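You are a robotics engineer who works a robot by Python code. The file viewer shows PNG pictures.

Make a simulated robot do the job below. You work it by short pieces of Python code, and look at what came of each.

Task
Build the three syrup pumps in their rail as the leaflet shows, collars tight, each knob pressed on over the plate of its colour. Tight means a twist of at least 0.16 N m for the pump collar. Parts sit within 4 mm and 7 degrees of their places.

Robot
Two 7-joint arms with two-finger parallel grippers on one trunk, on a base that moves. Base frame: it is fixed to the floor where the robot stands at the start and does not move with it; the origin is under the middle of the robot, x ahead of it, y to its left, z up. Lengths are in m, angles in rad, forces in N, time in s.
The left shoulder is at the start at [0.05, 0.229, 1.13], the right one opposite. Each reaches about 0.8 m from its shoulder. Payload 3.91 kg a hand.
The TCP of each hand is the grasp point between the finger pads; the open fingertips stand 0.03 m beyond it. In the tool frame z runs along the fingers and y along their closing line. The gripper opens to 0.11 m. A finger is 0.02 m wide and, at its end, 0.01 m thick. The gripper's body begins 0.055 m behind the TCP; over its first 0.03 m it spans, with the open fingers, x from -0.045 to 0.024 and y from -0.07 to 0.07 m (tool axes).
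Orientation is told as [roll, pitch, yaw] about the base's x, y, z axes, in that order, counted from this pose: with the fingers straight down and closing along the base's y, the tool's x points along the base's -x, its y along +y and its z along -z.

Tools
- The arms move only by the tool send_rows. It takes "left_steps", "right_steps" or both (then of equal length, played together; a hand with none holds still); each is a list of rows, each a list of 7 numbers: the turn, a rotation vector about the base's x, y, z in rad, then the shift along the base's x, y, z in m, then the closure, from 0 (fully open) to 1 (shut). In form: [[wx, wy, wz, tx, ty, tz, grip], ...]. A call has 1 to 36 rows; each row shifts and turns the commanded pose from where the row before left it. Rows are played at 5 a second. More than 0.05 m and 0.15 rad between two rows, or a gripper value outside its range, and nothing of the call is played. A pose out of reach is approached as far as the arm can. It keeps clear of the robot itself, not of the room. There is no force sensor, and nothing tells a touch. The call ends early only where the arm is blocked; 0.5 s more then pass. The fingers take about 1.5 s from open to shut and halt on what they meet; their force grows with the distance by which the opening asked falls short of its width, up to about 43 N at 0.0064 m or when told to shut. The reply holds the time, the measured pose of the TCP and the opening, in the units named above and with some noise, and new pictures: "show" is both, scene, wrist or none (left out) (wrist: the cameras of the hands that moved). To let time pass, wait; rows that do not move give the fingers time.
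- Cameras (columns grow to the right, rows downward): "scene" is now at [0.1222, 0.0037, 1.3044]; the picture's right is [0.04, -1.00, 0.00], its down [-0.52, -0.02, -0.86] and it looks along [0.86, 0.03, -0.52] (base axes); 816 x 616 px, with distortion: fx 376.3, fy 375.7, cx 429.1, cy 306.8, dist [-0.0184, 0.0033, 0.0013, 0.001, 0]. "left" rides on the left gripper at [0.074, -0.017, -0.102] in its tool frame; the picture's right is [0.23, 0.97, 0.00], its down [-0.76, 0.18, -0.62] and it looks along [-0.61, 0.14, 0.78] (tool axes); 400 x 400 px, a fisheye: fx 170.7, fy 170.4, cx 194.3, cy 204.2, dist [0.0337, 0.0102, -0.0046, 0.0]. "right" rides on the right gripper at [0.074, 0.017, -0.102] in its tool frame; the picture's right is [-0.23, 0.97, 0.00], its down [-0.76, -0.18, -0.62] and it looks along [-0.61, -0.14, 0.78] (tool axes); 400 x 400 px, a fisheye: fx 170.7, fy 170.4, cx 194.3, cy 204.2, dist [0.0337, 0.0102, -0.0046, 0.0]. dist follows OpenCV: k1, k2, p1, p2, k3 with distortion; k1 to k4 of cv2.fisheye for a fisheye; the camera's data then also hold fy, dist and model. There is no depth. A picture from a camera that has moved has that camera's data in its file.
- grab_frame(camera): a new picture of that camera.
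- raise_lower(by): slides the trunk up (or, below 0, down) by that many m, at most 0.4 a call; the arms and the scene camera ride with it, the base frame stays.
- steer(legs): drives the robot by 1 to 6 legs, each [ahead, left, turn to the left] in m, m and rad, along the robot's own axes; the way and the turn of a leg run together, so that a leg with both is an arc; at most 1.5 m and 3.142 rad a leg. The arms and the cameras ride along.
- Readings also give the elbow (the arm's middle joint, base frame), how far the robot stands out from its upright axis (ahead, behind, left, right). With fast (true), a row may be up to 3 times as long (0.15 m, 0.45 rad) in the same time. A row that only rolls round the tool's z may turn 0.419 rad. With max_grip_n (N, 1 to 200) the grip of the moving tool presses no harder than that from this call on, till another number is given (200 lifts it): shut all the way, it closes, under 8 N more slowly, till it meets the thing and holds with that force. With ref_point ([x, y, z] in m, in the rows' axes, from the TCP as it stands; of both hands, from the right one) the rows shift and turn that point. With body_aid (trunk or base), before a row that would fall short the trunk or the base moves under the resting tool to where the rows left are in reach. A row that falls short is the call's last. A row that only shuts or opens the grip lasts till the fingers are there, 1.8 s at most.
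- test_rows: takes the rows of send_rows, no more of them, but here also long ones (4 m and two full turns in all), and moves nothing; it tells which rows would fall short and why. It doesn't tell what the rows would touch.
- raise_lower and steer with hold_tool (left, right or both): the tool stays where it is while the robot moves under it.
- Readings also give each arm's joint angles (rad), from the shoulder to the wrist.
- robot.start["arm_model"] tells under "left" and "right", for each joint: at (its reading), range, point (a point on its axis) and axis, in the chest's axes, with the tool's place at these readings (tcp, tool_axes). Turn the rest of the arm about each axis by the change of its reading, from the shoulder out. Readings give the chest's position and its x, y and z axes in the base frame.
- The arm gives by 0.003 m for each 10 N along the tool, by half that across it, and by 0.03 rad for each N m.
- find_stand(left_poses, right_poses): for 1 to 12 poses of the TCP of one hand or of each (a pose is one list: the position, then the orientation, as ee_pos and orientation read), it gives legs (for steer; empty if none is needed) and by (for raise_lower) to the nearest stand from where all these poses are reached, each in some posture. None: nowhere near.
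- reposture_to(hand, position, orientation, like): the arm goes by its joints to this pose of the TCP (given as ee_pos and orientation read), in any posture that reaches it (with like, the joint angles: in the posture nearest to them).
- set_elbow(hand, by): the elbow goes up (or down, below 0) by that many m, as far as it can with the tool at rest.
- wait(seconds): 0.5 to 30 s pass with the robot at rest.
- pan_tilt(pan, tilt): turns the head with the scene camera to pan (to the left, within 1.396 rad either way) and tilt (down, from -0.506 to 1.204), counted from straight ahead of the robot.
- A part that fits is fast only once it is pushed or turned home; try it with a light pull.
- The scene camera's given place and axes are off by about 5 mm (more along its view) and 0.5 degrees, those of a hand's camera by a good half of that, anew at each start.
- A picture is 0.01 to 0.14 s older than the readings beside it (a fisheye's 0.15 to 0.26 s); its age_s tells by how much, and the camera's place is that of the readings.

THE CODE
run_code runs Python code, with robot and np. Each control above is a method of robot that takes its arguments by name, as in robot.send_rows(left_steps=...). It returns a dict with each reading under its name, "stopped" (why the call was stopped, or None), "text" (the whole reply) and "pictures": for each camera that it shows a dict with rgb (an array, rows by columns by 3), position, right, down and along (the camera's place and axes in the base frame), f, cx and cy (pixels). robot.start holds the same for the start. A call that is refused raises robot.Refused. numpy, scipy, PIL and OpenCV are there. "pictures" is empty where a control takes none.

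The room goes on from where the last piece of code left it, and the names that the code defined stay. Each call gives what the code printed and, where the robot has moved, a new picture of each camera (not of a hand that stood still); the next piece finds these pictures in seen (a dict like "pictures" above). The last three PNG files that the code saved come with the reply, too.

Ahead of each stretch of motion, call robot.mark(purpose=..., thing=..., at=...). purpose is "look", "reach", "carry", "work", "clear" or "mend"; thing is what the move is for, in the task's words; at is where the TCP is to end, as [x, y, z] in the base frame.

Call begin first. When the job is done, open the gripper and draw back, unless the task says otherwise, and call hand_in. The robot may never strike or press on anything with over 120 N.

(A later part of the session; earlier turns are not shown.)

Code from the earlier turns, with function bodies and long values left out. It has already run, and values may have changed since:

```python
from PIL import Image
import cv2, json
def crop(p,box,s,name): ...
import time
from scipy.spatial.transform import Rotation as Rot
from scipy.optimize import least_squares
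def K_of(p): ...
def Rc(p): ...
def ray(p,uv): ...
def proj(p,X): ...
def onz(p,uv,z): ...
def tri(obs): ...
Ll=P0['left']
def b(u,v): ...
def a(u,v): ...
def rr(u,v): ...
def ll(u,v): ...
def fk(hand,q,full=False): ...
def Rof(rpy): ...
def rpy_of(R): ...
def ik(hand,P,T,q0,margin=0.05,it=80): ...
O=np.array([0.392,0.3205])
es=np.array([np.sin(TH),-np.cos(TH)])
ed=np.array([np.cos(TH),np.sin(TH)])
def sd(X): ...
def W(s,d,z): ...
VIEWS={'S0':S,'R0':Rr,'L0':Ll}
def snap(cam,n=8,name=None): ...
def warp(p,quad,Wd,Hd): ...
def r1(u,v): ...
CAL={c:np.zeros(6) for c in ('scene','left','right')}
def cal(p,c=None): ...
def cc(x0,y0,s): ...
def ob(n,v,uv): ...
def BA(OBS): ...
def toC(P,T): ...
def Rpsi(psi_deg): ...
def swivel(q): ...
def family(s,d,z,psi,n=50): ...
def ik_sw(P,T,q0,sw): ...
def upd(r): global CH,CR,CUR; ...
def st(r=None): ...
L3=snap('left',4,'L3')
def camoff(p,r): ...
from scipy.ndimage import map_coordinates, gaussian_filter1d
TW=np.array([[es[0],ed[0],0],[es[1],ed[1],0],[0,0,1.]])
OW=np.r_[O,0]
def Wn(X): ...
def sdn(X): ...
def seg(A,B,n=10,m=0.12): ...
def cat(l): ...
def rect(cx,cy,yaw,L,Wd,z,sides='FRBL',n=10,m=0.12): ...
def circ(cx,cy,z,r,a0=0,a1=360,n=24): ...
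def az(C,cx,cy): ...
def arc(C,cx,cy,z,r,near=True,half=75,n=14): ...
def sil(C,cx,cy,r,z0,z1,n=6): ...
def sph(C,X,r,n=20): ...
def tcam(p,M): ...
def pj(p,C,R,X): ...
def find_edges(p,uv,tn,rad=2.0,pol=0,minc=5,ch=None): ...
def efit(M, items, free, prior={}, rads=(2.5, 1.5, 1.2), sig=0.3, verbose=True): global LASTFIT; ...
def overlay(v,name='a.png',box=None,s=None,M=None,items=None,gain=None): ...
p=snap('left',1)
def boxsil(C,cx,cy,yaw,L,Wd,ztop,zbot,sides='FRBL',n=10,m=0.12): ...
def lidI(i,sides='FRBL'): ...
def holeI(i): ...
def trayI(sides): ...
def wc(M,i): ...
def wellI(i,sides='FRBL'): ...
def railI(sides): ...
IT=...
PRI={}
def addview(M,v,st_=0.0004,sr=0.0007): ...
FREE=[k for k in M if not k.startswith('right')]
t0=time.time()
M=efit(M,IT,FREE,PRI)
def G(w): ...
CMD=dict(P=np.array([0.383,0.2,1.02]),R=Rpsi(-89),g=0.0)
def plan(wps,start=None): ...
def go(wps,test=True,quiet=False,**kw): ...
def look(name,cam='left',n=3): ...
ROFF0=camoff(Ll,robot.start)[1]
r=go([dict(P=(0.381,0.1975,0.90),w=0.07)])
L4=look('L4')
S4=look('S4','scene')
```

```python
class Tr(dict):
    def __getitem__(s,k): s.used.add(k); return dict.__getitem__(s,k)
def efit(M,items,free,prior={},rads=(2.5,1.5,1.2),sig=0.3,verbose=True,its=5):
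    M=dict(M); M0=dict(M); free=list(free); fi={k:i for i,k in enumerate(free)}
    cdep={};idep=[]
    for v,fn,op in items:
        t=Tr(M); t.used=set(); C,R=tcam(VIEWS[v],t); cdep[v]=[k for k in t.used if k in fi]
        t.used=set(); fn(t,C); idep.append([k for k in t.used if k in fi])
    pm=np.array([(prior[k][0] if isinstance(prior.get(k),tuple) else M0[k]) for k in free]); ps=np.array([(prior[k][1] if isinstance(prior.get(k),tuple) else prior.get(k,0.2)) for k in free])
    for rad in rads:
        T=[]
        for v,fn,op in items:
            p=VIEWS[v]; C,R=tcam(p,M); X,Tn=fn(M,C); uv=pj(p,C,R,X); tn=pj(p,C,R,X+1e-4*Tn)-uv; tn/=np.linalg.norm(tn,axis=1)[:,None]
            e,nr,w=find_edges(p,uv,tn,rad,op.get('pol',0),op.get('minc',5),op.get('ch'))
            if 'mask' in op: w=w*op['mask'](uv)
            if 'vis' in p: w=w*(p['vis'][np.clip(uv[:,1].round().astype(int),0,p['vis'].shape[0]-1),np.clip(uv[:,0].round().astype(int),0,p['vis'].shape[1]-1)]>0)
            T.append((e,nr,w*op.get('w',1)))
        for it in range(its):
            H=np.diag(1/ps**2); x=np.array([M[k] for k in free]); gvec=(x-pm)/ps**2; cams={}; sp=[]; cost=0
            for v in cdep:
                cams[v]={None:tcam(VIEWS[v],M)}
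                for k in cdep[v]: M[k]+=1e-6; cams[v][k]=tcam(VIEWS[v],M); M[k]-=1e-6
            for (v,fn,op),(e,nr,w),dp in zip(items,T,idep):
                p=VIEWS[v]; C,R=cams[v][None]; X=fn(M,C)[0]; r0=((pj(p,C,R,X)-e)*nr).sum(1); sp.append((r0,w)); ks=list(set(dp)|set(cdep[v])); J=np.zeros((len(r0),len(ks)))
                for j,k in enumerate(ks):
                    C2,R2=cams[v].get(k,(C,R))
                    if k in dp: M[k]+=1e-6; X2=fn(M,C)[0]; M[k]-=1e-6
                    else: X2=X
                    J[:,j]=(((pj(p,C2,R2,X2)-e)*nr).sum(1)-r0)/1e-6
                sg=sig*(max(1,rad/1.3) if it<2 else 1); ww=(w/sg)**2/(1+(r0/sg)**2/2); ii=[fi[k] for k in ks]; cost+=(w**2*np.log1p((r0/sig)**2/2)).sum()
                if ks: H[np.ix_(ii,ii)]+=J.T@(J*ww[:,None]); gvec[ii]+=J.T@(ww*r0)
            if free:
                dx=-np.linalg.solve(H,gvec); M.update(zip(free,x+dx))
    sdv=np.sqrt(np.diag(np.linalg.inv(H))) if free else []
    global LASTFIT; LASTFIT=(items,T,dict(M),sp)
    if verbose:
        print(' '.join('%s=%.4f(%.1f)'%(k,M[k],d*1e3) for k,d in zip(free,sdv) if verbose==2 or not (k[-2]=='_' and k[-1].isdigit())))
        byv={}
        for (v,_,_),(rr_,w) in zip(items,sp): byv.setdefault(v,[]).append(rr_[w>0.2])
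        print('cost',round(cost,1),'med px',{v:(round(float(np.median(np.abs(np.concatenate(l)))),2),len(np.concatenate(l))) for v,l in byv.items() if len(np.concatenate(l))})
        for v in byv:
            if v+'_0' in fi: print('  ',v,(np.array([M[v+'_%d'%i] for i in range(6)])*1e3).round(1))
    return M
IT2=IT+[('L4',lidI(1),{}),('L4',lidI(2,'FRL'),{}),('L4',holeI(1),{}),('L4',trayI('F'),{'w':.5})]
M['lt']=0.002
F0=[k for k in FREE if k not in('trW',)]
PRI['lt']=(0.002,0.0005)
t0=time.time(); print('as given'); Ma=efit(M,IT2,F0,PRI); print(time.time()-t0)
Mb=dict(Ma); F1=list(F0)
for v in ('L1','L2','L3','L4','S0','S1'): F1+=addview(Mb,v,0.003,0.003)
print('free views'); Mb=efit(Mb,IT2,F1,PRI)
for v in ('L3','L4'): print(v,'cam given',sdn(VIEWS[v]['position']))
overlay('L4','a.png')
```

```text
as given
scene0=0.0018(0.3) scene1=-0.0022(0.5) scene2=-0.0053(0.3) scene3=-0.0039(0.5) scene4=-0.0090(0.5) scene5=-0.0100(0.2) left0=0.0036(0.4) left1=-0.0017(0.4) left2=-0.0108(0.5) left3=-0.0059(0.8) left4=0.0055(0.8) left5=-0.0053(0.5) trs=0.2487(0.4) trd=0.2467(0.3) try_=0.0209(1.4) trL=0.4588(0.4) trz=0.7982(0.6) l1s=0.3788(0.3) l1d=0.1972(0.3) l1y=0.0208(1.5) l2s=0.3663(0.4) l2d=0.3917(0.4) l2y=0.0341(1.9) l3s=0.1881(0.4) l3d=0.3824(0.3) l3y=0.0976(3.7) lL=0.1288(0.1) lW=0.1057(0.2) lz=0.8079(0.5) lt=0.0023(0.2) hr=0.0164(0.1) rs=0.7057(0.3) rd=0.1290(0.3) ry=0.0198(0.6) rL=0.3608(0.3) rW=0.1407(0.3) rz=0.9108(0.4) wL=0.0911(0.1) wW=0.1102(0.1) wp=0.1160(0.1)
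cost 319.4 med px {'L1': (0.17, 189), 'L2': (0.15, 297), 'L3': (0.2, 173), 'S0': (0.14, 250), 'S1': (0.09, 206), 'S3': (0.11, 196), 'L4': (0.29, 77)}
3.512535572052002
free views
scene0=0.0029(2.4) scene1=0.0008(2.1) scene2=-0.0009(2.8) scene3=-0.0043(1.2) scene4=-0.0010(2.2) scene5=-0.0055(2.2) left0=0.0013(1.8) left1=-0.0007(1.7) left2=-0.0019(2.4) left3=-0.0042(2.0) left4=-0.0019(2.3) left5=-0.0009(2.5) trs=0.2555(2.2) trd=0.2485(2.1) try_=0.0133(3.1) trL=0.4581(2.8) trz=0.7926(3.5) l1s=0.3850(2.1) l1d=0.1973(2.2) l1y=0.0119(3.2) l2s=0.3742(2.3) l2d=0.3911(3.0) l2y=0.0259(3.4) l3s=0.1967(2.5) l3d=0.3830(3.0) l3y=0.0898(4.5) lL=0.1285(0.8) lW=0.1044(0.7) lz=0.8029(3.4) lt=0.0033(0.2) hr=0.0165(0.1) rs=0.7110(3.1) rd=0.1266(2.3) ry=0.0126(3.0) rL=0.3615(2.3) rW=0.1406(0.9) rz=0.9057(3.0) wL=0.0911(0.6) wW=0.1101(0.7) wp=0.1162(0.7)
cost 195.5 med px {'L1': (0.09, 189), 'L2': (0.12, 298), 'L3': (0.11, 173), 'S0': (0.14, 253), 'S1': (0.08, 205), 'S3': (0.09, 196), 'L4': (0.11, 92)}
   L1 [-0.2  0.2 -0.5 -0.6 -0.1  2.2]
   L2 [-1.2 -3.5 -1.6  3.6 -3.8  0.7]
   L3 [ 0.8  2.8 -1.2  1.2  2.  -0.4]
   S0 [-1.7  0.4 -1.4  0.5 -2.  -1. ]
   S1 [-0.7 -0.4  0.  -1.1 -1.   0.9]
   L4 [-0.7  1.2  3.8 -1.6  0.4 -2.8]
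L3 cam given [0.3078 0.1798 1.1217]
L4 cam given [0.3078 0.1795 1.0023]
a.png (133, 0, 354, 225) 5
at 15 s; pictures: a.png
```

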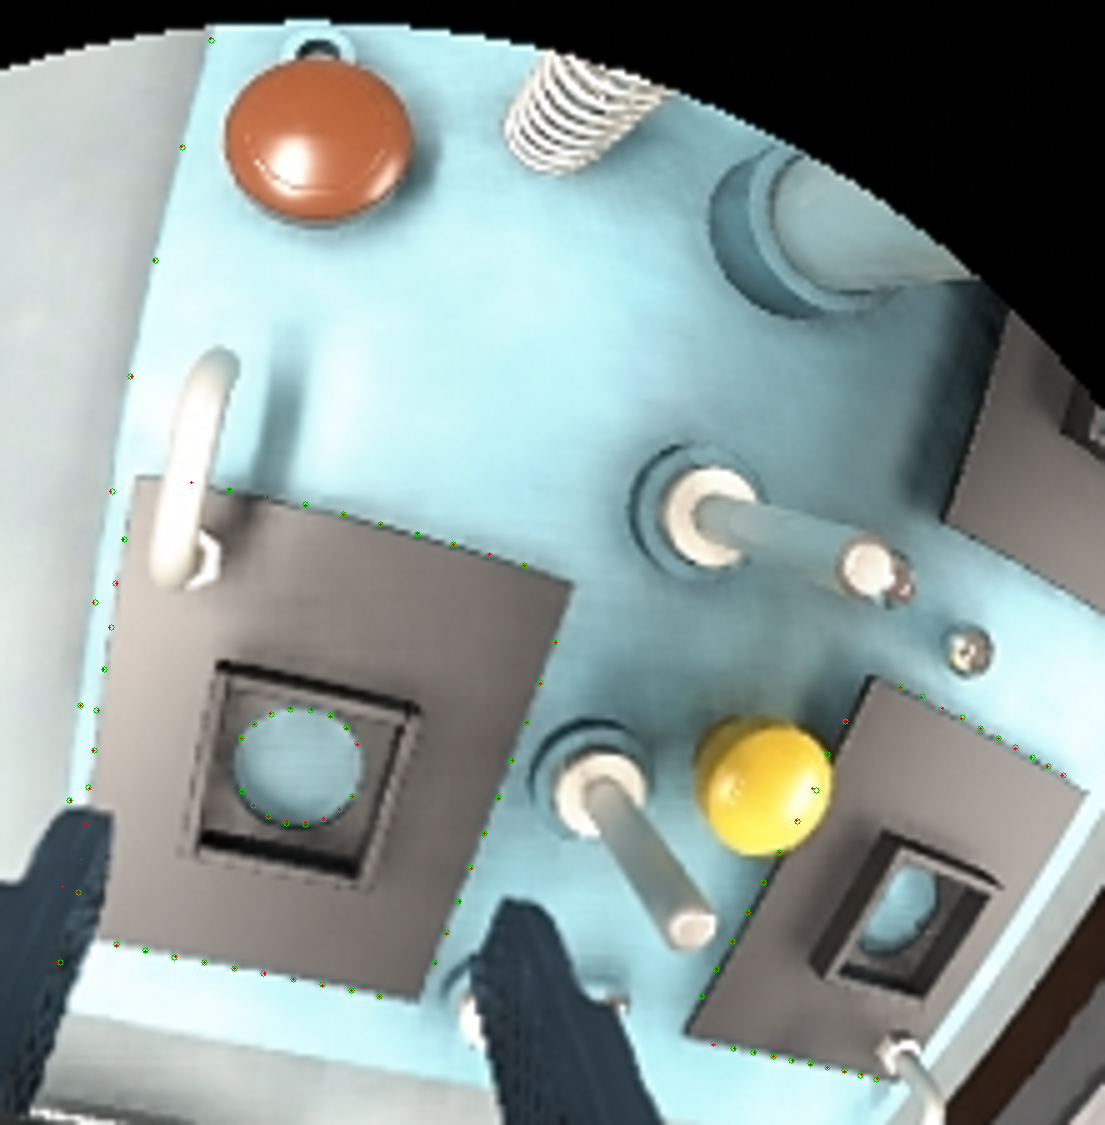

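```python
COFF=np.array([0.074,-0.017,-0.102])
rt=np.array([0.2262,0.9741,0.]); al_=np.array([-0.6062,0.1416,0.7826]); U,_,V=np.linalg.svd(np.stack([rt,np.cross(al_,rt),al_],1)); ROFF=U@V
READ={'L1':([0.6585,0.0608,1.1923],[0,0,-0.656]),'L2':([0.72685,0.04565,1.192],[0,0,-0.656]),'L3':(W(0.3829,0.201,1.0192),[0.0015,-0.003,-1.34]),'L4':(VIEWS['L4']['read']['left_ee_pos'],VIEWS['L4']['read']['left_orientation'])}
def setpose(p,mode):
    if 'given' not in p: p['given']={k:p[k] for k in ('position','right','down','along')}
    if mode=='given': p.update(p['given'])
    else:
        P,o=READ[p['name']]; T=Rof(o); p['position']=np.array(P)+T@COFF; p['right'],p['down'],p['along']=(T@ROFF).T
for mode in ('given','read'):
    for v in READ: setpose(VIEWS[v],mode)
    Mb=dict(Ma); F1=list(F0)
    for v in ('L1','L2','L3','L4','S0','S1'): F1+=addview(Mb,v,0.0005,0.001)
    print(mode); Mb=efit(Mb,IT2,F1,PRI)
for fs in (0.98,0.99,1.01,1.02):
    for v in READ: VIEWS[v]['f']=170.7*fs; VIEWS[v]['fy']=170.4*fs
    print(fs); Mc=efit(Mb,IT2,F1,PRI)
for v in READ: VIEWS[v]['f']=170.7; VIEWS[v]['fy']=170.4
```

```text
given
scene0=0.0025(0.8) scene1=-0.0006(1.1) scene2=-0.0035(1.1) scene3=-0.0041(0.9) scene4=-0.0042(1.2) scene5=-0.0086(1.2) left0=0.0038(0.9) left1=-0.0010(1.0) left2=-0.0059(1.4) left3=-0.0047(1.5) left4=0.0006(1.4) left5=-0.0035(1.4) trs=0.2518(1.0) trd=0.2485(0.8) try_=0.0173(2.0) trL=0.4603(0.8) trz=0.7937(1.5) l1s=0.3822(0.9) l1d=0.1981(0.9) l1y=0.0161(2.0) l2s=0.3705(1.1) l2d=0.3929(1.1) l2y=0.0300(2.3) l3s=0.1921(1.1) l3d=0.3842(1.0) l3y=0.0931(3.8) lL=0.1290(0.2) lW=0.1050(0.2) lz=0.8038(1.4) lt=0.0033(0.2) hr=0.0166(0.1) rs=0.7095(1.0) rd=0.1283(1.0) ry=0.0167(1.7) rL=0.3623(0.8) rW=0.1410(0.4) rz=0.9074(1.4) wL=0.0914(0.2) wW=0.1104(0.2) wp=0.1165(0.2)
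cost 212.3 med px {'L1': (0.09, 189), 'L2': (0.12, 298), 'L3': (0.13, 173), 'S0': (0.15, 253), 'S1': (0.08, 205), 'S3': (0.1, 196), 'L4': (0.13, 92)}
   L1 [ 0.   0.3 -0.1  0.1 -0.1  1.5]
   L2 [ 0.3 -0.6 -0.5 -0.3 -1.1 -0.2]
   L3 [ 0.3  1.2 -1.3  0.9  0.9 -0.2]
   S0 [-0.9 -0.2 -0.2 -0.   0.3  0.1]
   S1 [ 0.2 -0.3  0.3 -0.1 -0.1  0.7]
   L4 [-0.5 -0.6  2.  -0.  -0.3 -1. ]
read
scene0=0.0035(0.8) scene1=0.0000(1.1) scene2=-0.0020(1.1) scene3=-0.0039(0.9) scene4=-0.0026(1.2) scene5=-0.0072(1.2) left0=0.0026(0.9) left1=0.0000(1.0) left2=-0.0044(1.4) left3=-0.0056(1.5) left4=-0.0004(1.4) left5=-0.0036(1.4) trs=0.2542(1.0) trd=0.2488(0.8) try_=0.0155(1.9) trL=0.4599(0.8) trz=0.7928(1.5) l1s=0.3843(0.9) l1d=0.1981(0.9) l1y=0.0142(2.0) l2s=0.3730(1.1) l2d=0.3927(1.1) l2y=0.0281(2.3) l3s=0.1948(1.1) l3d=0.3844(1.0) l3y=0.0910(3.8) lL=0.1289(0.2) lW=0.1048(0.2) lz=0.8030(1.4) lt=0.0033(0.2) hr=0.0165(0.1) rs=0.7113(1.0) rd=0.1277(1.0) ry=0.0148(1.7) rL=0.3620(0.8) rW=0.1409(0.4) rz=0.9064(1.4) wL=0.0913(0.2) wW=0.1103(0.2) wp=0.1164(0.2)
cost 209.3 med px {'L1': (0.09, 189), 'L2': (0.12, 298), 'L3': (0.11, 173), 'S0': (0.15, 253), 'S1': (0.08, 205), 'S3': (0.1, 196), 'L4': (0.13, 92)}
   L1 [-0.3  0.2 -0.3  0.   0.6  0.8]
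   L2 [ 0.3 -0.3 -0.2  0.5 -1.4  0.2]
   L3 [-0.1  0.2 -0.9 -0.   1.  -0.3]
   S0 [-0.8 -0.2 -0.3 -0.3  0.   0.2]
   S1 [ 0.1 -0.1  0.1 -0.4 -0.2  1. ]
   L4 [-0.   0.   1.5  0.1 -0.5 -0.6]
0.98
scene0=0.0050(0.8) scene1=0.0001(1.1) scene2=-0.0049(1.1) scene3=-0.0041(0.9) scene4=-0.0023(1.2) scene5=-0.0078(1.2) left0=0.0007(0.9) left1=0.0001(1.0) left2=0.0024(1.4) left3=-0.0073(1.5) left4=0.0004(1.4) left5=-0.0024(1.4) trs=0.2545(1.0) trd=0.2471(0.8) try_=0.0169(2.0) trL=0.4612(0.8) trz=0.7933(1.5) l1s=0.3851(0.9) l1d=0.1967(0.9) l1y=0.0137(2.0) l2s=0.3737(1.1) l2d=0.3920(1.1) l2y=0.0288(2.4) l3s=0.1945(1.1) l3d=0.3839(1.0) l3y=0.0940(4.0) lL=0.1292(0.2) lW=0.1051(0.2) lz=0.8035(1.5) lt=0.0034(0.2) hr=0.0166(0.1) rs=0.7123(1.0) rd=0.1256(1.0) ry=0.0154(1.7) rL=0.3627(0.8) rW=0.1411(0.4) rz=0.9082(1.4) wL=0.0915(0.2) wW=0.1104(0.2) wp=0.1166(0.2)
cost 260.7 med px {'L1': (0.1, 189), 'L2': (0.13, 298), 'L3': (0.13, 173), 'S0': (0.16, 252), 'S1': (0.09, 205), 'S3': (0.1, 196), 'L4': (0.28, 92)}
   L1 [-0.1  0.6 -1.1 -0.1  0.4  0.8]
   L2 [ 1.2  0.2 -1.1  0.8 -0.6  1.3]
   L3 [-0.2  0.2 -0.9 -0.5  0.5 -0.7]
   S0 [-1.2 -0.6  0.3 -0.1  0.1  1. ]
   S1 [ 1.   0.   0.4  0.6 -1.3  0.7]
   L4 [-1.1 -0.1  3.   0.1 -0.4 -1.3]
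0.99
scene0=0.0043(0.8) scene1=-0.0000(1.1) scene2=-0.0035(1.1) scene3=-0.0040(0.9) scene4=-0.0026(1.2) scene5=-0.0074(1.2) left0=0.0018(0.9) left1=-0.0000(1.0) left2=-0.0011(1.4) left3=-0.0067(1.5) left4=-0.0000(1.4) left5=-0.0031(1.4) trs=0.2542(1.0) trd=0.2481(0.8) try_=0.0163(2.0) trL=0.4607(0.8) trz=0.7931(1.5) l1s=0.3847(0.9) l1d=0.1975(0.9) l1y=0.0139(2.0) l2s=0.3733(1.1) l2d=0.3924(1.1) l2y=0.0286(2.3) l3s=0.1946(1.1) l3d=0.3842(1.0) l3y=0.0926(3.9) lL=0.1291(0.2) lW=0.1050(0.2) lz=0.8033(1.4) lt=0.0034(0.2) hr=0.0166(0.1) rs=0.7118(1.0) rd=0.1267(1.0) ry=0.0149(1.7) rL=0.3623(0.8) rW=0.1410(0.4) rz=0.9073(1.4) wL=0.0914(0.2) wW=0.1104(0.2) wp=0.1165(0.2)
cost 225.6 med px {'L1': (0.09, 189), 'L2': (0.12, 298), 'L3': (0.12, 173), 'S0': (0.15, 252), 'S1': (0.08, 205), 'S3': (0.09, 196), 'L4': (0.2, 92)}
   L1 [-0.2  0.4 -0.7 -0.   0.5  0.8]
   L2 [ 0.8 -0.  -0.7  0.7 -1.   0.9]
   L3 [-0.2  0.2 -0.9 -0.3  0.8 -0.5]
   S0 [-1.  -0.4  0.  -0.2  0.   0.6]
   S1 [ 0.6  0.   0.3  0.  -0.7  0.8]
   L4 [-0.5 -0.   2.3  0.1 -0.4 -1.1]
1.01
scene0=0.0027(0.8) scene1=0.0001(1.1) scene2=-0.0005(1.1) scene3=-0.0040(0.9) scene4=-0.0022(1.2) scene5=-0.0074(1.2) left0=0.0032(0.9) left1=0.0001(1.0) left2=-0.0074(1.4) left3=-0.0042(1.5) left4=-0.0011(1.4) left5=-0.0040(1.4) trs=0.2544(1.0) trd=0.2494(0.8) try_=0.0148(2.0) trL=0.4590(0.8) trz=0.7924(1.5) l1s=0.3842(0.9) l1d=0.1985(0.9) l1y=0.0145(2.0) l2s=0.3730(1.1) l2d=0.3927(1.1) l2y=0.0273(2.3) l3s=0.1953(1.1) l3d=0.3845(1.1) l3y=0.0890(3.8) lL=0.1287(0.2) lW=0.1047(0.2) lz=0.8025(1.4) lt=0.0032(0.2) hr=0.0165(0.1) rs=0.7108(1.0) rd=0.1285(1.0) ry=0.0151(1.7) rL=0.3617(0.8) rW=0.1407(0.4) rz=0.9056(1.4) wL=0.0912(0.2) wW=0.1102(0.2) wp=0.1163(0.2)
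cost 212.8 med px {'L1': (0.1, 189), 'L2': (0.12, 298), 'L3': (0.11, 172), 'S0': (0.14, 253), 'S1': (0.09, 205), 'S3': (0.1, 196), 'L4': (0.1, 92)}
   L1 [-0.4 -0.   0.2  0.   0.8  0.8]
   L2 [-0.1 -0.5  0.3  0.1 -1.7 -0.6]
   L3 [-0.   0.2 -1.   0.2  1.2 -0. ]
   S0 [-0.5  0.  -0.6 -0.5  0.1 -0.2]
   S1 [-0.4 -0.1  0.  -0.7  0.2  1.2]
   L4 [ 0.5  0.   0.7  0.2 -0.6 -0. ]
1.02
scene0=0.0019(0.8) scene1=0.0003(1.1) scene2=0.0011(1.1) scene3=-0.0041(0.9) scene4=-0.0018(1.2) scene5=-0.0075(1.2) left0=0.0038(0.9) left1=0.0003(1.0) left2=-0.0102(1.4) left3=-0.0025(1.5) left4=-0.0020(1.4) left5=-0.0043(1.4) trs=0.2547(1.0) trd=0.2498(0.8) try_=0.0143(2.0) trL=0.4580(0.8) trz=0.7920(1.5) l1s=0.3842(0.9) l1d=0.1988(0.9) l1y=0.0147(2.0) l2s=0.3731(1.1) l2d=0.3925(1.1) l2y=0.0265(2.4) l3s=0.1958(1.1) l3d=0.3844(1.1) l3y=0.0868(3.9) lL=0.1285(0.2) lW=0.1046(0.2) lz=0.8020(1.5) lt=0.0030(0.2) hr=0.0165(0.1) rs=0.7104(1.0) rd=0.1292(1.0) ry=0.0154(1.7) rL=0.3613(0.8) rW=0.1405(0.4) rz=0.9047(1.4) wL=0.0912(0.2) wW=0.1100(0.2) wp=0.1161(0.2)
cost 238.8 med px {'L1': (0.1, 189), 'L2': (0.13, 297), 'L3': (0.12, 173), 'S0': (0.14, 253), 'S1': (0.09, 205), 'S3': (0.11, 196), 'L4': (0.11, 91)}
   L1 [-0.5 -0.2  0.6  0.1  0.9  0.8]
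   L2 [-0.6 -0.6  0.7 -0.3 -2.  -1.4]
   L3 [ 0.   0.2 -1.1  0.3  1.2  0.3]
   S0 [-0.3  0.2 -1.  -0.7  0.1 -0.6]
   S1 [-0.9 -0.1 -0.1 -1.   0.6  1.4]
   L4 [ 1.1  0.  -0.   0.3 -0.8  0.5]
at 15 s; pictures: none, as the robot has not moved
```

```python
M=dict(Mb)
def toolpose(p,M=None):
    # tool pose (table coords) belonging to a left view, incl. the view's own correction
    Rw=Rc(p)@ROFF.T; P=sdn(p['position']-Rw@COFF); R=TW.T@Rw; nm=p.get('name')
    if M is not None and nm+'_0' in M:
        C0=sdn(p['position']); dR=Rot.from_rotvec([M[nm+'_%d'%i] for i in range(3,6)]).as_matrix()
        P=C0+np.array([M[nm+'_%d'%i] for i in range(3)])+dR@(P-C0); R=dR@R
    return P,R
def intool(v,fn):
    def f(M,C):
        P,R=toolpose(VIEWS[v],M); X,T=fn(M,R.T@(C-P)); return X@R.T+P,T@R.T
    return f
def fing(w):
    def f(M,C):
        l=[]
        for sy in (-1,1):
            y=sy*w/2
            l+=[seg((0.01,y,0.03),(0.01,y+sy*0.01,0.03),8,0),seg((0.01,y,0.03),(-0.01,y,0.03),12,0),seg((-0.01,y,0.03),(-0.01,y,-0.03),20,0),seg((0.01,y,0.03),(0.01,y,-0.03),20,0)]
        return cat(l)
    return f
overlay('L4','a.png',(100,150,290,245),6,M,[('L4',intool('L4',fing(0.07)),{})],gain=0.5)
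overlay('L3','b.png',(100,150,290,245),6,M,[('L3',intool('L3',fing(0.11)),{})],gain=0.5)
overlay('S4','c.png',(250,295,330,375),12,M,[('S4',intool('L4',fing(0.07)),{})],gain=0.7)
```

```text
a.png (100, 150, 290, 245) 6
b.png (100, 150, 290, 245) 6
c.png (250, 295, 330, 375) 12
at 15 s; pictures: a.png, b.png, c.png
```

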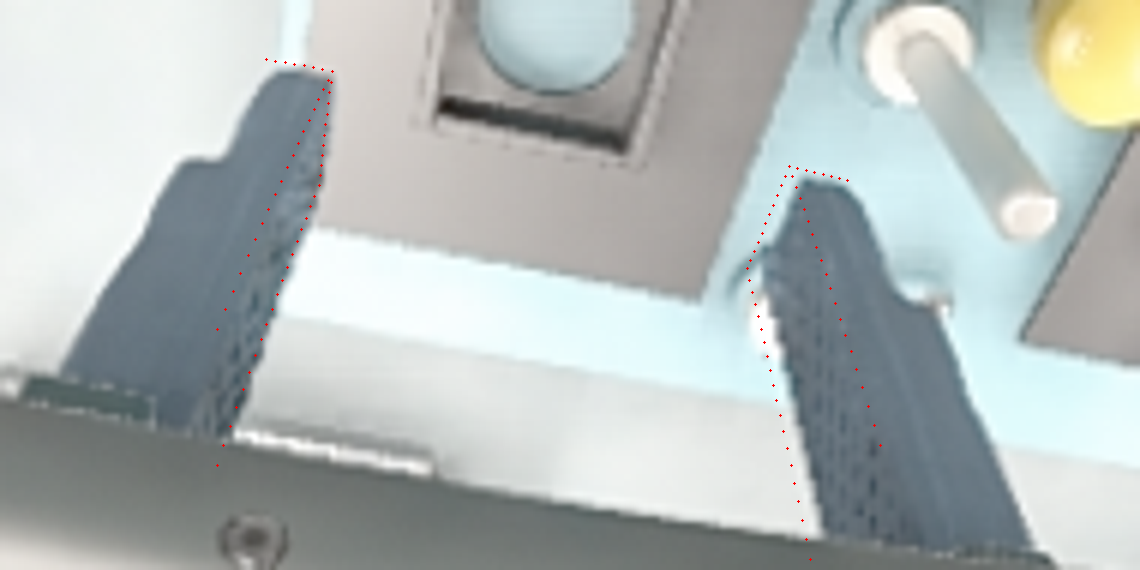

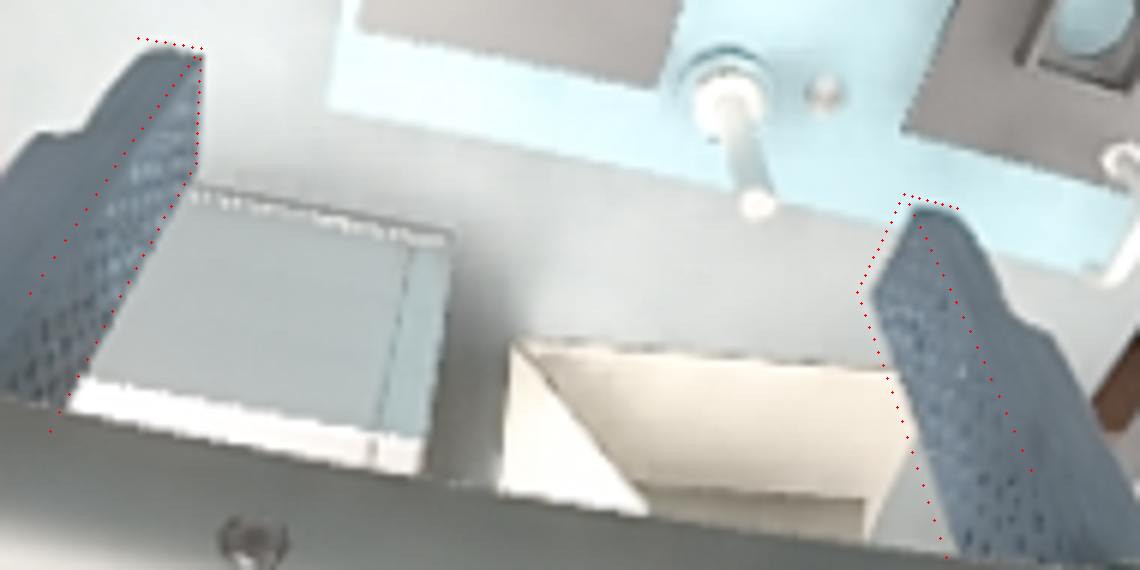

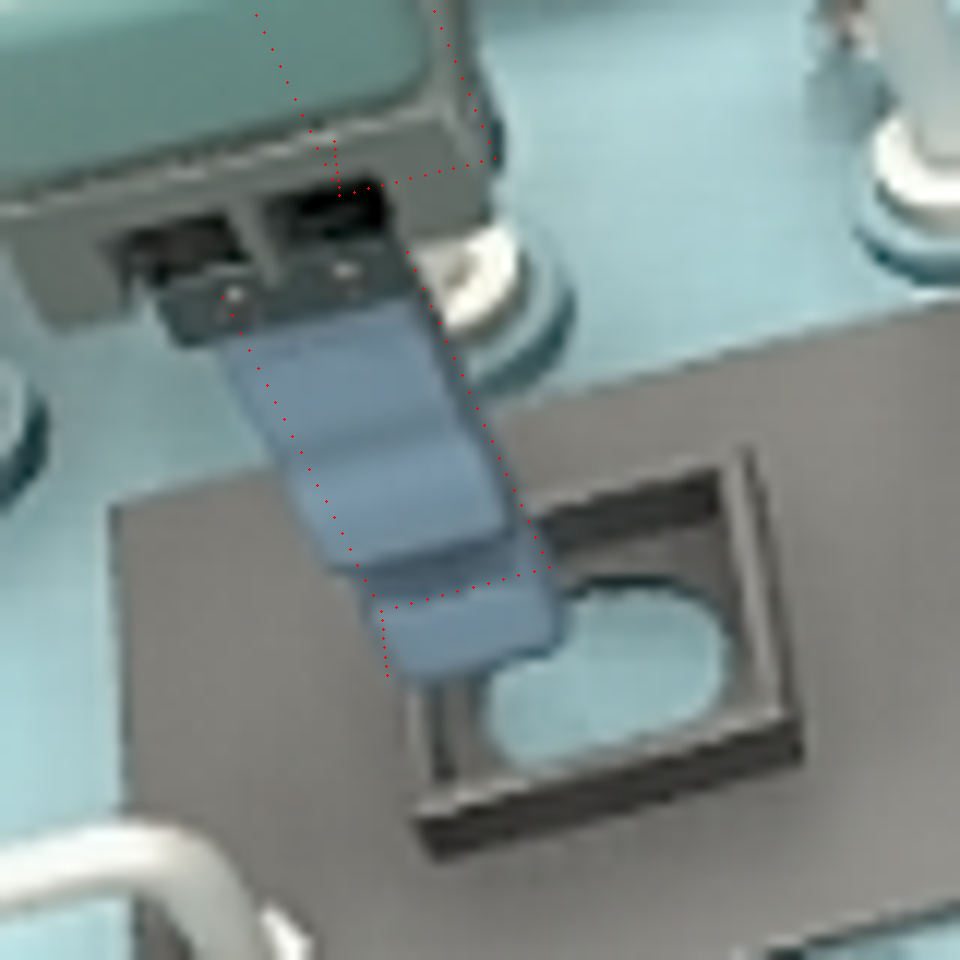

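```python
M.update(fhx=0.01,fz=0.03,fd=0.0,so=0.048,si=0.041,sh=0.010)
PRI.update(fhx=(0.01,0.0003),fz=(0.03,0.0005),fd=(0.,0.0007))
def fing2(w):
    def f(M,C):
        l=[]
        for sy in (-1,1):
            y=sy*(w/2+M['fd']); h_=M['fhx']; z=M['fz']
            l+=[seg((h_,y+sy*.002,z),(h_,y+sy*0.005,z),3,0),seg((h_-.003,y,z),(-h_+.003,y,z),7,0),seg((-h_,y,z-.004),(-h_,y,-0.015),10,0)]
        return cat(l)
    return f
def sockI(i): 
    def f(M,C):
        a_=(M['l%ds'%i],M['l%dd'%i],M['l%dy'%i])
        return boxsil(C,*a_,M['so'],M['so'],M['lz']+M['sh'],M['lz'],'FRBL',6,0.2)
    return f
IT3=IT2+[('L3',intool('L3',fing2(0.11)),{}),('L4',intool('L4',fing2(0.07)),{})]
F2=F1+['fhx','fz','fd']
M=efit(M,IT3,F2,PRI,rads=(3,2,1.2))
p=VIEWS['L4']; C,R=tcam(p,M)
def bz(v,uv,z,M_=None):
    p=VIEWS[v]; C,R=tcam(p,M if M_ is None else M_); d=R@(Rc(p).T@ray(p,np.array(uv,float))); return C+d*(z-C[2])/d[2]
f4=cc(90,20,5)
for z in (0.812,0.815): print(z,[bz('L4',f4(*uv),z).round(4) for uv in ((392,757),(583,793))])
f5=cc(250,295,12); print([bz('S4',f5(*uv),M['lz']) for uv in ((435,862),(803,757))],[bz('S4',f5(*uv),M['lz']+.01) for uv in ((412,820),(798,712),(748,445))])
overlay('L4','a.png',(120,90,270,240),7)
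```

```text
scene0=0.0038(0.7) scene1=0.0010(0.7) scene2=-0.0019(0.7) scene3=-0.0042(0.9) scene4=-0.0032(1.0) scene5=-0.0076(0.9) left0=0.0010(0.2) left1=-0.0008(0.4) left2=-0.0045(0.6) left3=-0.0050(1.3) left4=0.0005(1.1) left5=-0.0036(0.8) trs=0.2542(0.5) trd=0.2473(0.4) try_=0.0161(1.6) trL=0.4591(0.7) trz=0.7929(0.9) l1s=0.3841(0.4) l1d=0.1966(0.4) l1y=0.0147(1.7) l2s=0.3727(0.5) l2d=0.3909(0.5) l2y=0.0286(2.0) l3s=0.1947(0.5) l3d=0.3826(0.6) l3y=0.0914(3.6) lL=0.1287(0.2) lW=0.1047(0.2) lz=0.8030(0.8) lt=0.0032(0.2) hr=0.0165(0.1) rs=0.7106(0.7) rd=0.1265(0.5) ry=0.0153(1.2) rL=0.3613(0.7) rW=0.1407(0.4) rz=0.9063(0.8) wL=0.0912(0.2) wW=0.1101(0.2) wp=0.1162(0.2) fhx=0.0098(0.1) fz=0.0299(0.5) fd=0.0008(0.2)
cost 223.2 med px {'L1': (0.09, 189), 'L2': (0.12, 298), 'L3': (0.1, 213), 'S0': (0.15, 253), 'S1': (0.08, 205), 'S3': (0.1, 196), 'L4': (0.13, 130)}
   L1 [-0.5  0.2 -0.4  0.   1.   0.8]
   L2 [-0.  -0.3 -0.3  0.4 -1.1  0.1]
   L3 [ 0.2  0.2 -0.9 -0.1  0.7 -0.3]
   S0 [-0.7 -0.3 -0.2 -0.1 -0.  -0.1]
   S1 [ 0.2 -0.1  0.2 -0.3 -0.2  0.8]
   L4 [ 0.3  0.1  1.7  0.1 -0.8 -0.6]
0.812 [array([0.4113, 0.1714, 0.812 ]), array([0.4097, 0.2221, 0.812 ])]
0.815 [array([0.4097, 0.1715, 0.815 ]), array([0.4081, 0.2215, 0.815 ])]
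[array([0.3597, 0.173 , 0.803 ]), array([0.4086, 0.1749, 0.803 ])] [array([0.3595, 0.1733, 0.813 ]), array([0.4102, 0.175 , 0.813 ]), array([0.4088, 0.2227, 0.813 ])]
a.png (120, 90, 270, 240) 7
at 15 s; pictures: a.png
```

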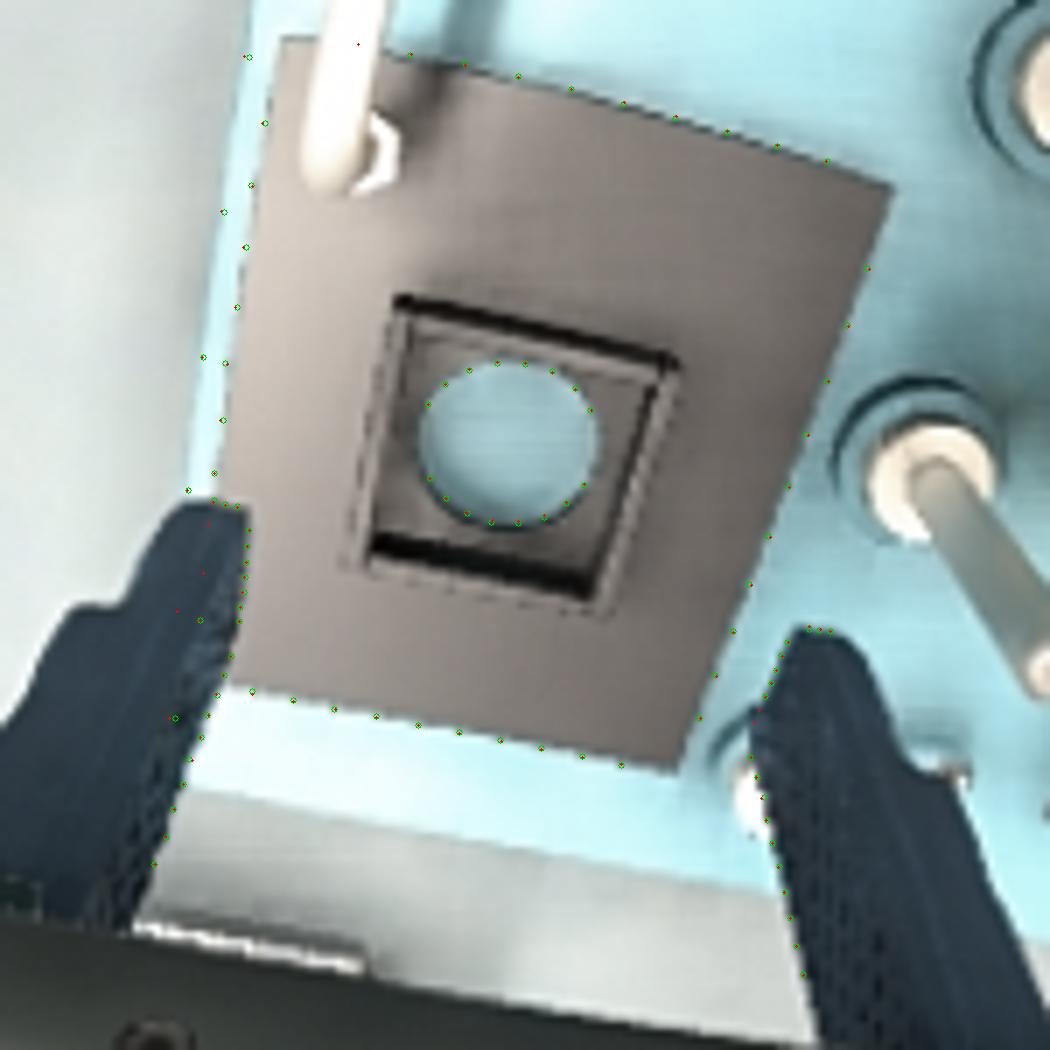

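```python
def look(name,cam='left',n=3,quiet=True):
    p=snap(cam,n,name); p['name']=name; p['read']=CUR; p['cmd']=dict(CMD)
    if cam=='left':
        o=camoff(p,CUR); READ[name]=(CUR['left_ee_pos'],CUR['left_orientation']); p['w']=CUR['left_width']
        print(name,'given-read mm',((o[0]-COFF)*1e3).round(1),'mrad',(Rot.from_matrix(o[1]@ROFF.T).as_rotvec()*1e3).round(1)); setpose(p,'read')
    return p
def grip(force=25,w=0.0,n=1):
    g=G(w); r=upd(robot.send_rows(left_steps=[[0,0,0,0,0,0,g]]*n,max_grip_n=force)); CMD['g']=g; st(); return r
r=go([dict(P=(0.384,0.1966,0.8352),psi=-89.15,w=0.064,v=0.03)])
L5=look('L5')
r=grip(25)
L6=look('L6'); S6=look('S6','scene')
crop(L5,(90,60,300,250),5,'a.png'); crop(L6,(90,60,300,250),5,'b.png')
```

```text
rows 4 cmd [0.384  0.1966 0.8352] err mm [-0.1  1.9  3.2]
t 15.9 stop None tcp [0.3839 0.1985 0.8384] rp [0.001 0.   ] psi -89.03 w 0.0643 q [ 0.59  1.61 -1.14  2.14  1.28 -1.09 -0.08] elb [0.12 0.15 1.17] chest [ 0.1923 -0.1602  1.1704]
L5 given-read mm [-0.1 -1.1  0.1] mrad [ 1.5 -3.1 -2.7]
t 16.9 stop None tcp [0.3844 0.1985 0.8385] rp [0.002 0.001] psi -89.03 w 0.0493 q [ 0.59  1.61 -1.14  2.14  1.28 -1.09 -0.08] elb [0.12 0.15 1.17] chest [ 0.1924 -0.1603  1.1702]
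L6 given-read mm [ 0.  -1.2  0.1] mrad [ 1.4 -4.  -2.7]
at 17 s; pictures: scene, left, a.png, b.png
```

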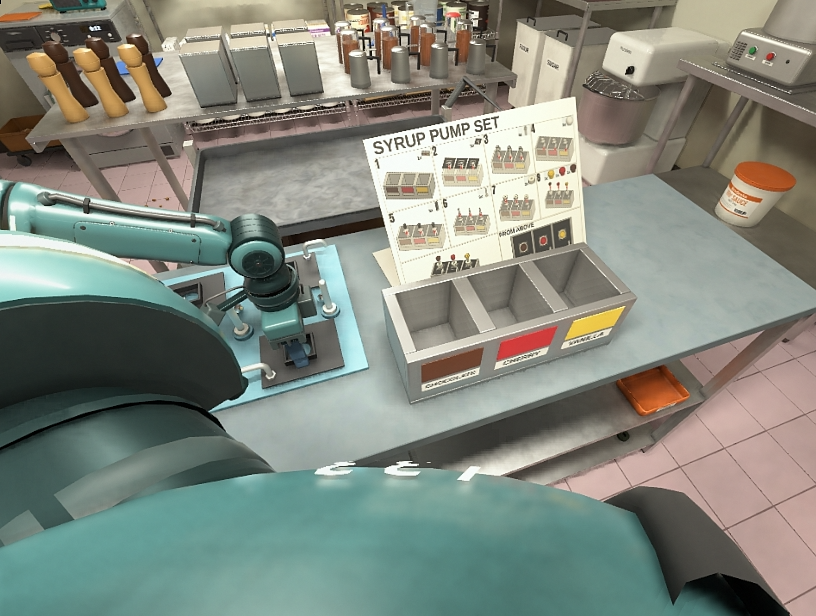

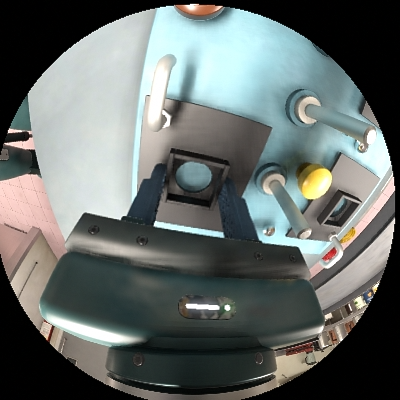

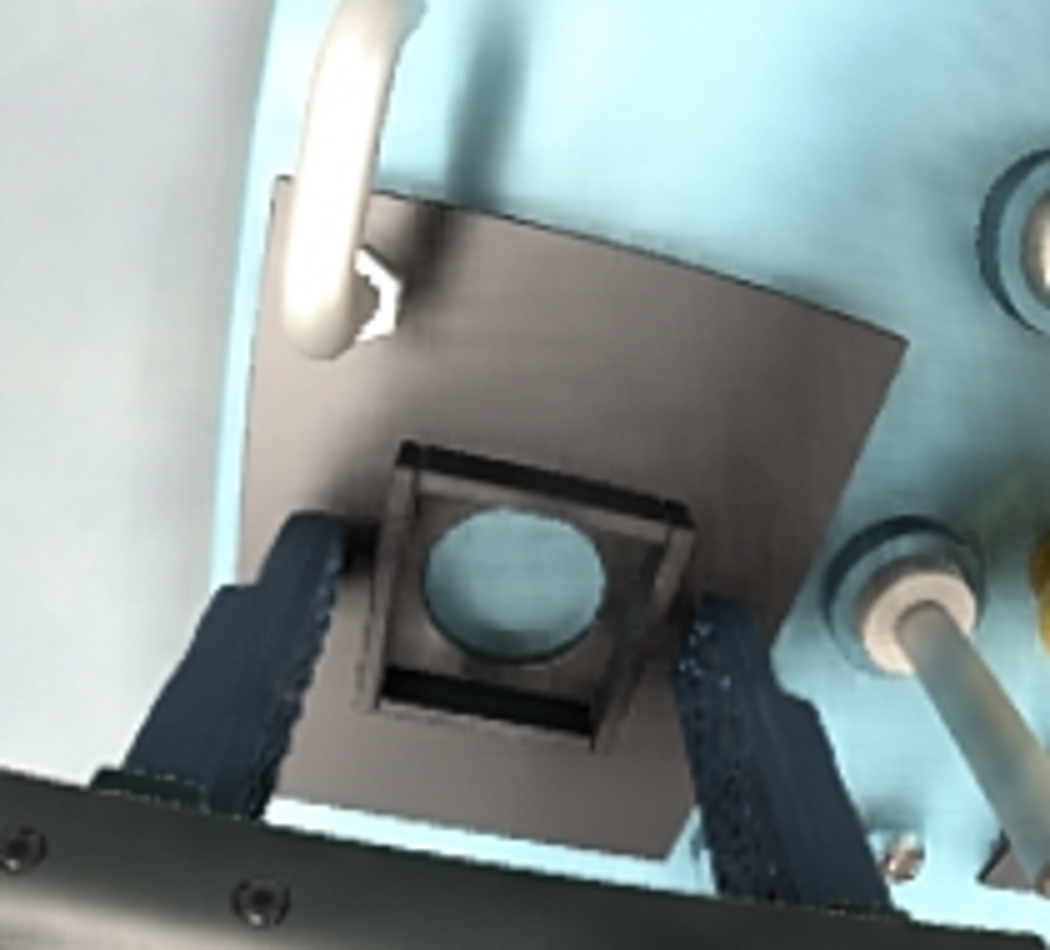

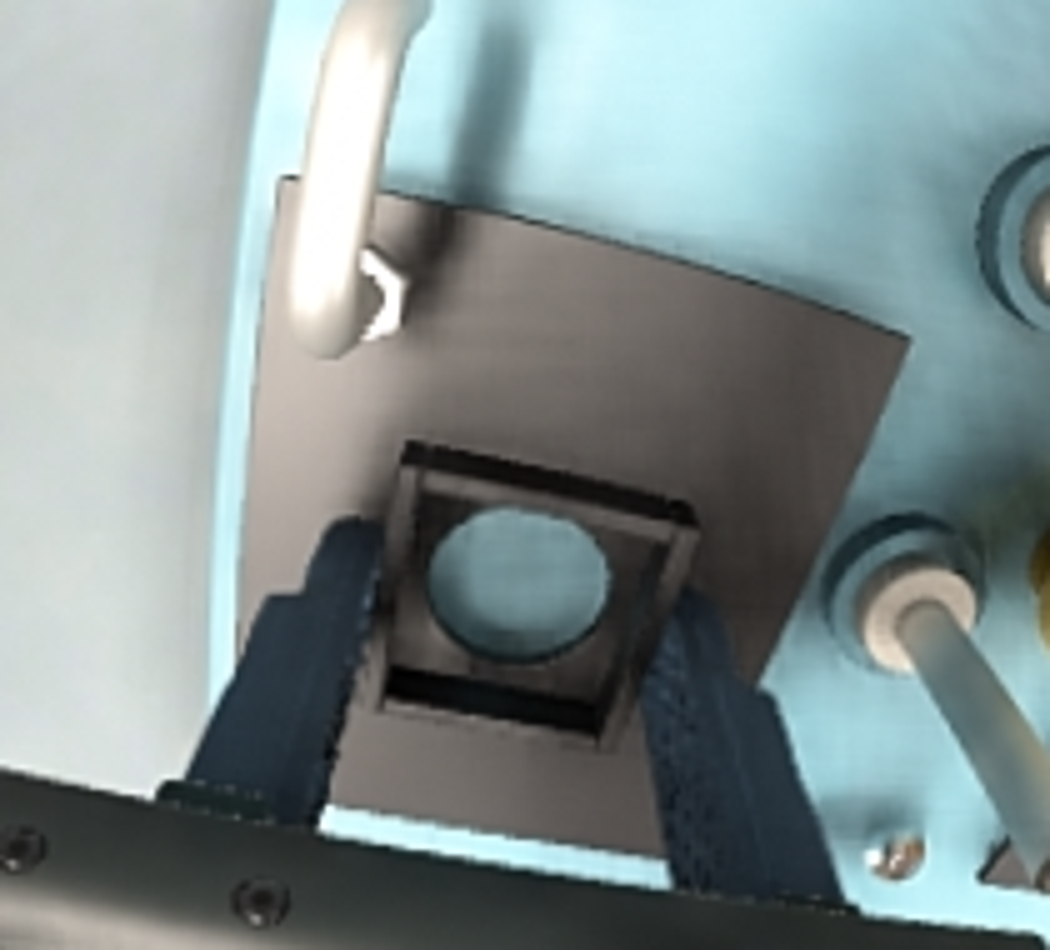

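```python
def vismask(p,w):
    # free part of the wrist picture: inside the image circle, off the gripper's body and fingers
    m=np.zeros((400,400),np.uint8); cv2.circle(m,(197,203),192,1,-1)
    cv2.fillPoly(m,[np.array([(0,262),(62,244),(80,207),(300,240),(312,275),(400,300),(400,400),(0,400)],np.int32)],0)
    Ct=COFF+ROFF@np.array([M['left%d'%i] for i in range(3)]); Rt=ROFF@Rot.from_rotvec([M['left%d'%i] for i in range(3,6)]).as_matrix()
    for sy in (-1,1):
        for z0,z1,t in ((0.031,0.0,0.011),(0.006,-0.06,0.018)):
            X=np.array([(x,sy*(w/2-0.001+y),z) for x in (-.0112,.0112) for y in (0,t+.001) for z in np.linspace(z0,z1,4)])
            cv2.fillConvexPoly(m,cv2.convexHull(pj(p,Ct,Rt,X).round().astype(np.int32)),0)
    return cv2.erode(m,np.ones((3,3),np.uint8))
for v,w_ in (('L4',.07),('L5',.0643),('L6',.0493)): VIEWS[v]['vis']=vismask(VIEWS[v],w_)
VIEWS['L4f']=dict(VIEWS['L4']); VIEWS['L4f'].pop('vis'); VIEWS['L5f']=dict(VIEWS['L5']); VIEWS['L5f'].pop('vis')
IT3=IT2+[('L3',intool('L3',fing2(0.11)),{}),('L4f',intool('L4',fing2(0.07)),{})]
M.update(so=0.05,sh=0.011)
Mx=dict(M); Mx['lz']=0.806; Mx['l1d']=0.1975
Mx=efit(Mx,[('L5',lidI(1),{}),('L5',holeI(1),{})],['l1s','l1d','l1y','lz'],rads=(4,2,1.2))
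overlay('L5','a.png')
Mx=efit(Mx,[('L6',lidI(1),{}),('L6',holeI(1),{})],['l1s','l1d','l1y','lz'],rads=(4,2,1.2))
Mx=efit(Mx,[('L4',lidI(1),{}),('L4',holeI(1),{})],['l1s','l1d','l1y','lz'],rads=(4,2,1.2))
crop(S6,(250,310,350,400),10,'b.png')
```

```text
l1s=0.3834(0.1) l1d=0.1978(0.1) l1y=0.0156(2.9) lz=0.8067(0.2)
cost 8.1 med px {'L5': (0.16, 35)}
a.png (125, 86, 274, 240) 7
l1s=0.3835(0.1) l1d=0.1985(0.1) l1y=0.0168(2.8) lz=0.8068(0.2)
cost 7.4 med px {'L6': (0.09, 36)}
l1s=0.3844(0.1) l1d=0.1967(0.1) l1y=0.0138(2.8) lz=0.8024(0.3)
cost 7.3 med px {'L4': (0.12, 52)}
at 17 s; pictures: a.png, b.png
```

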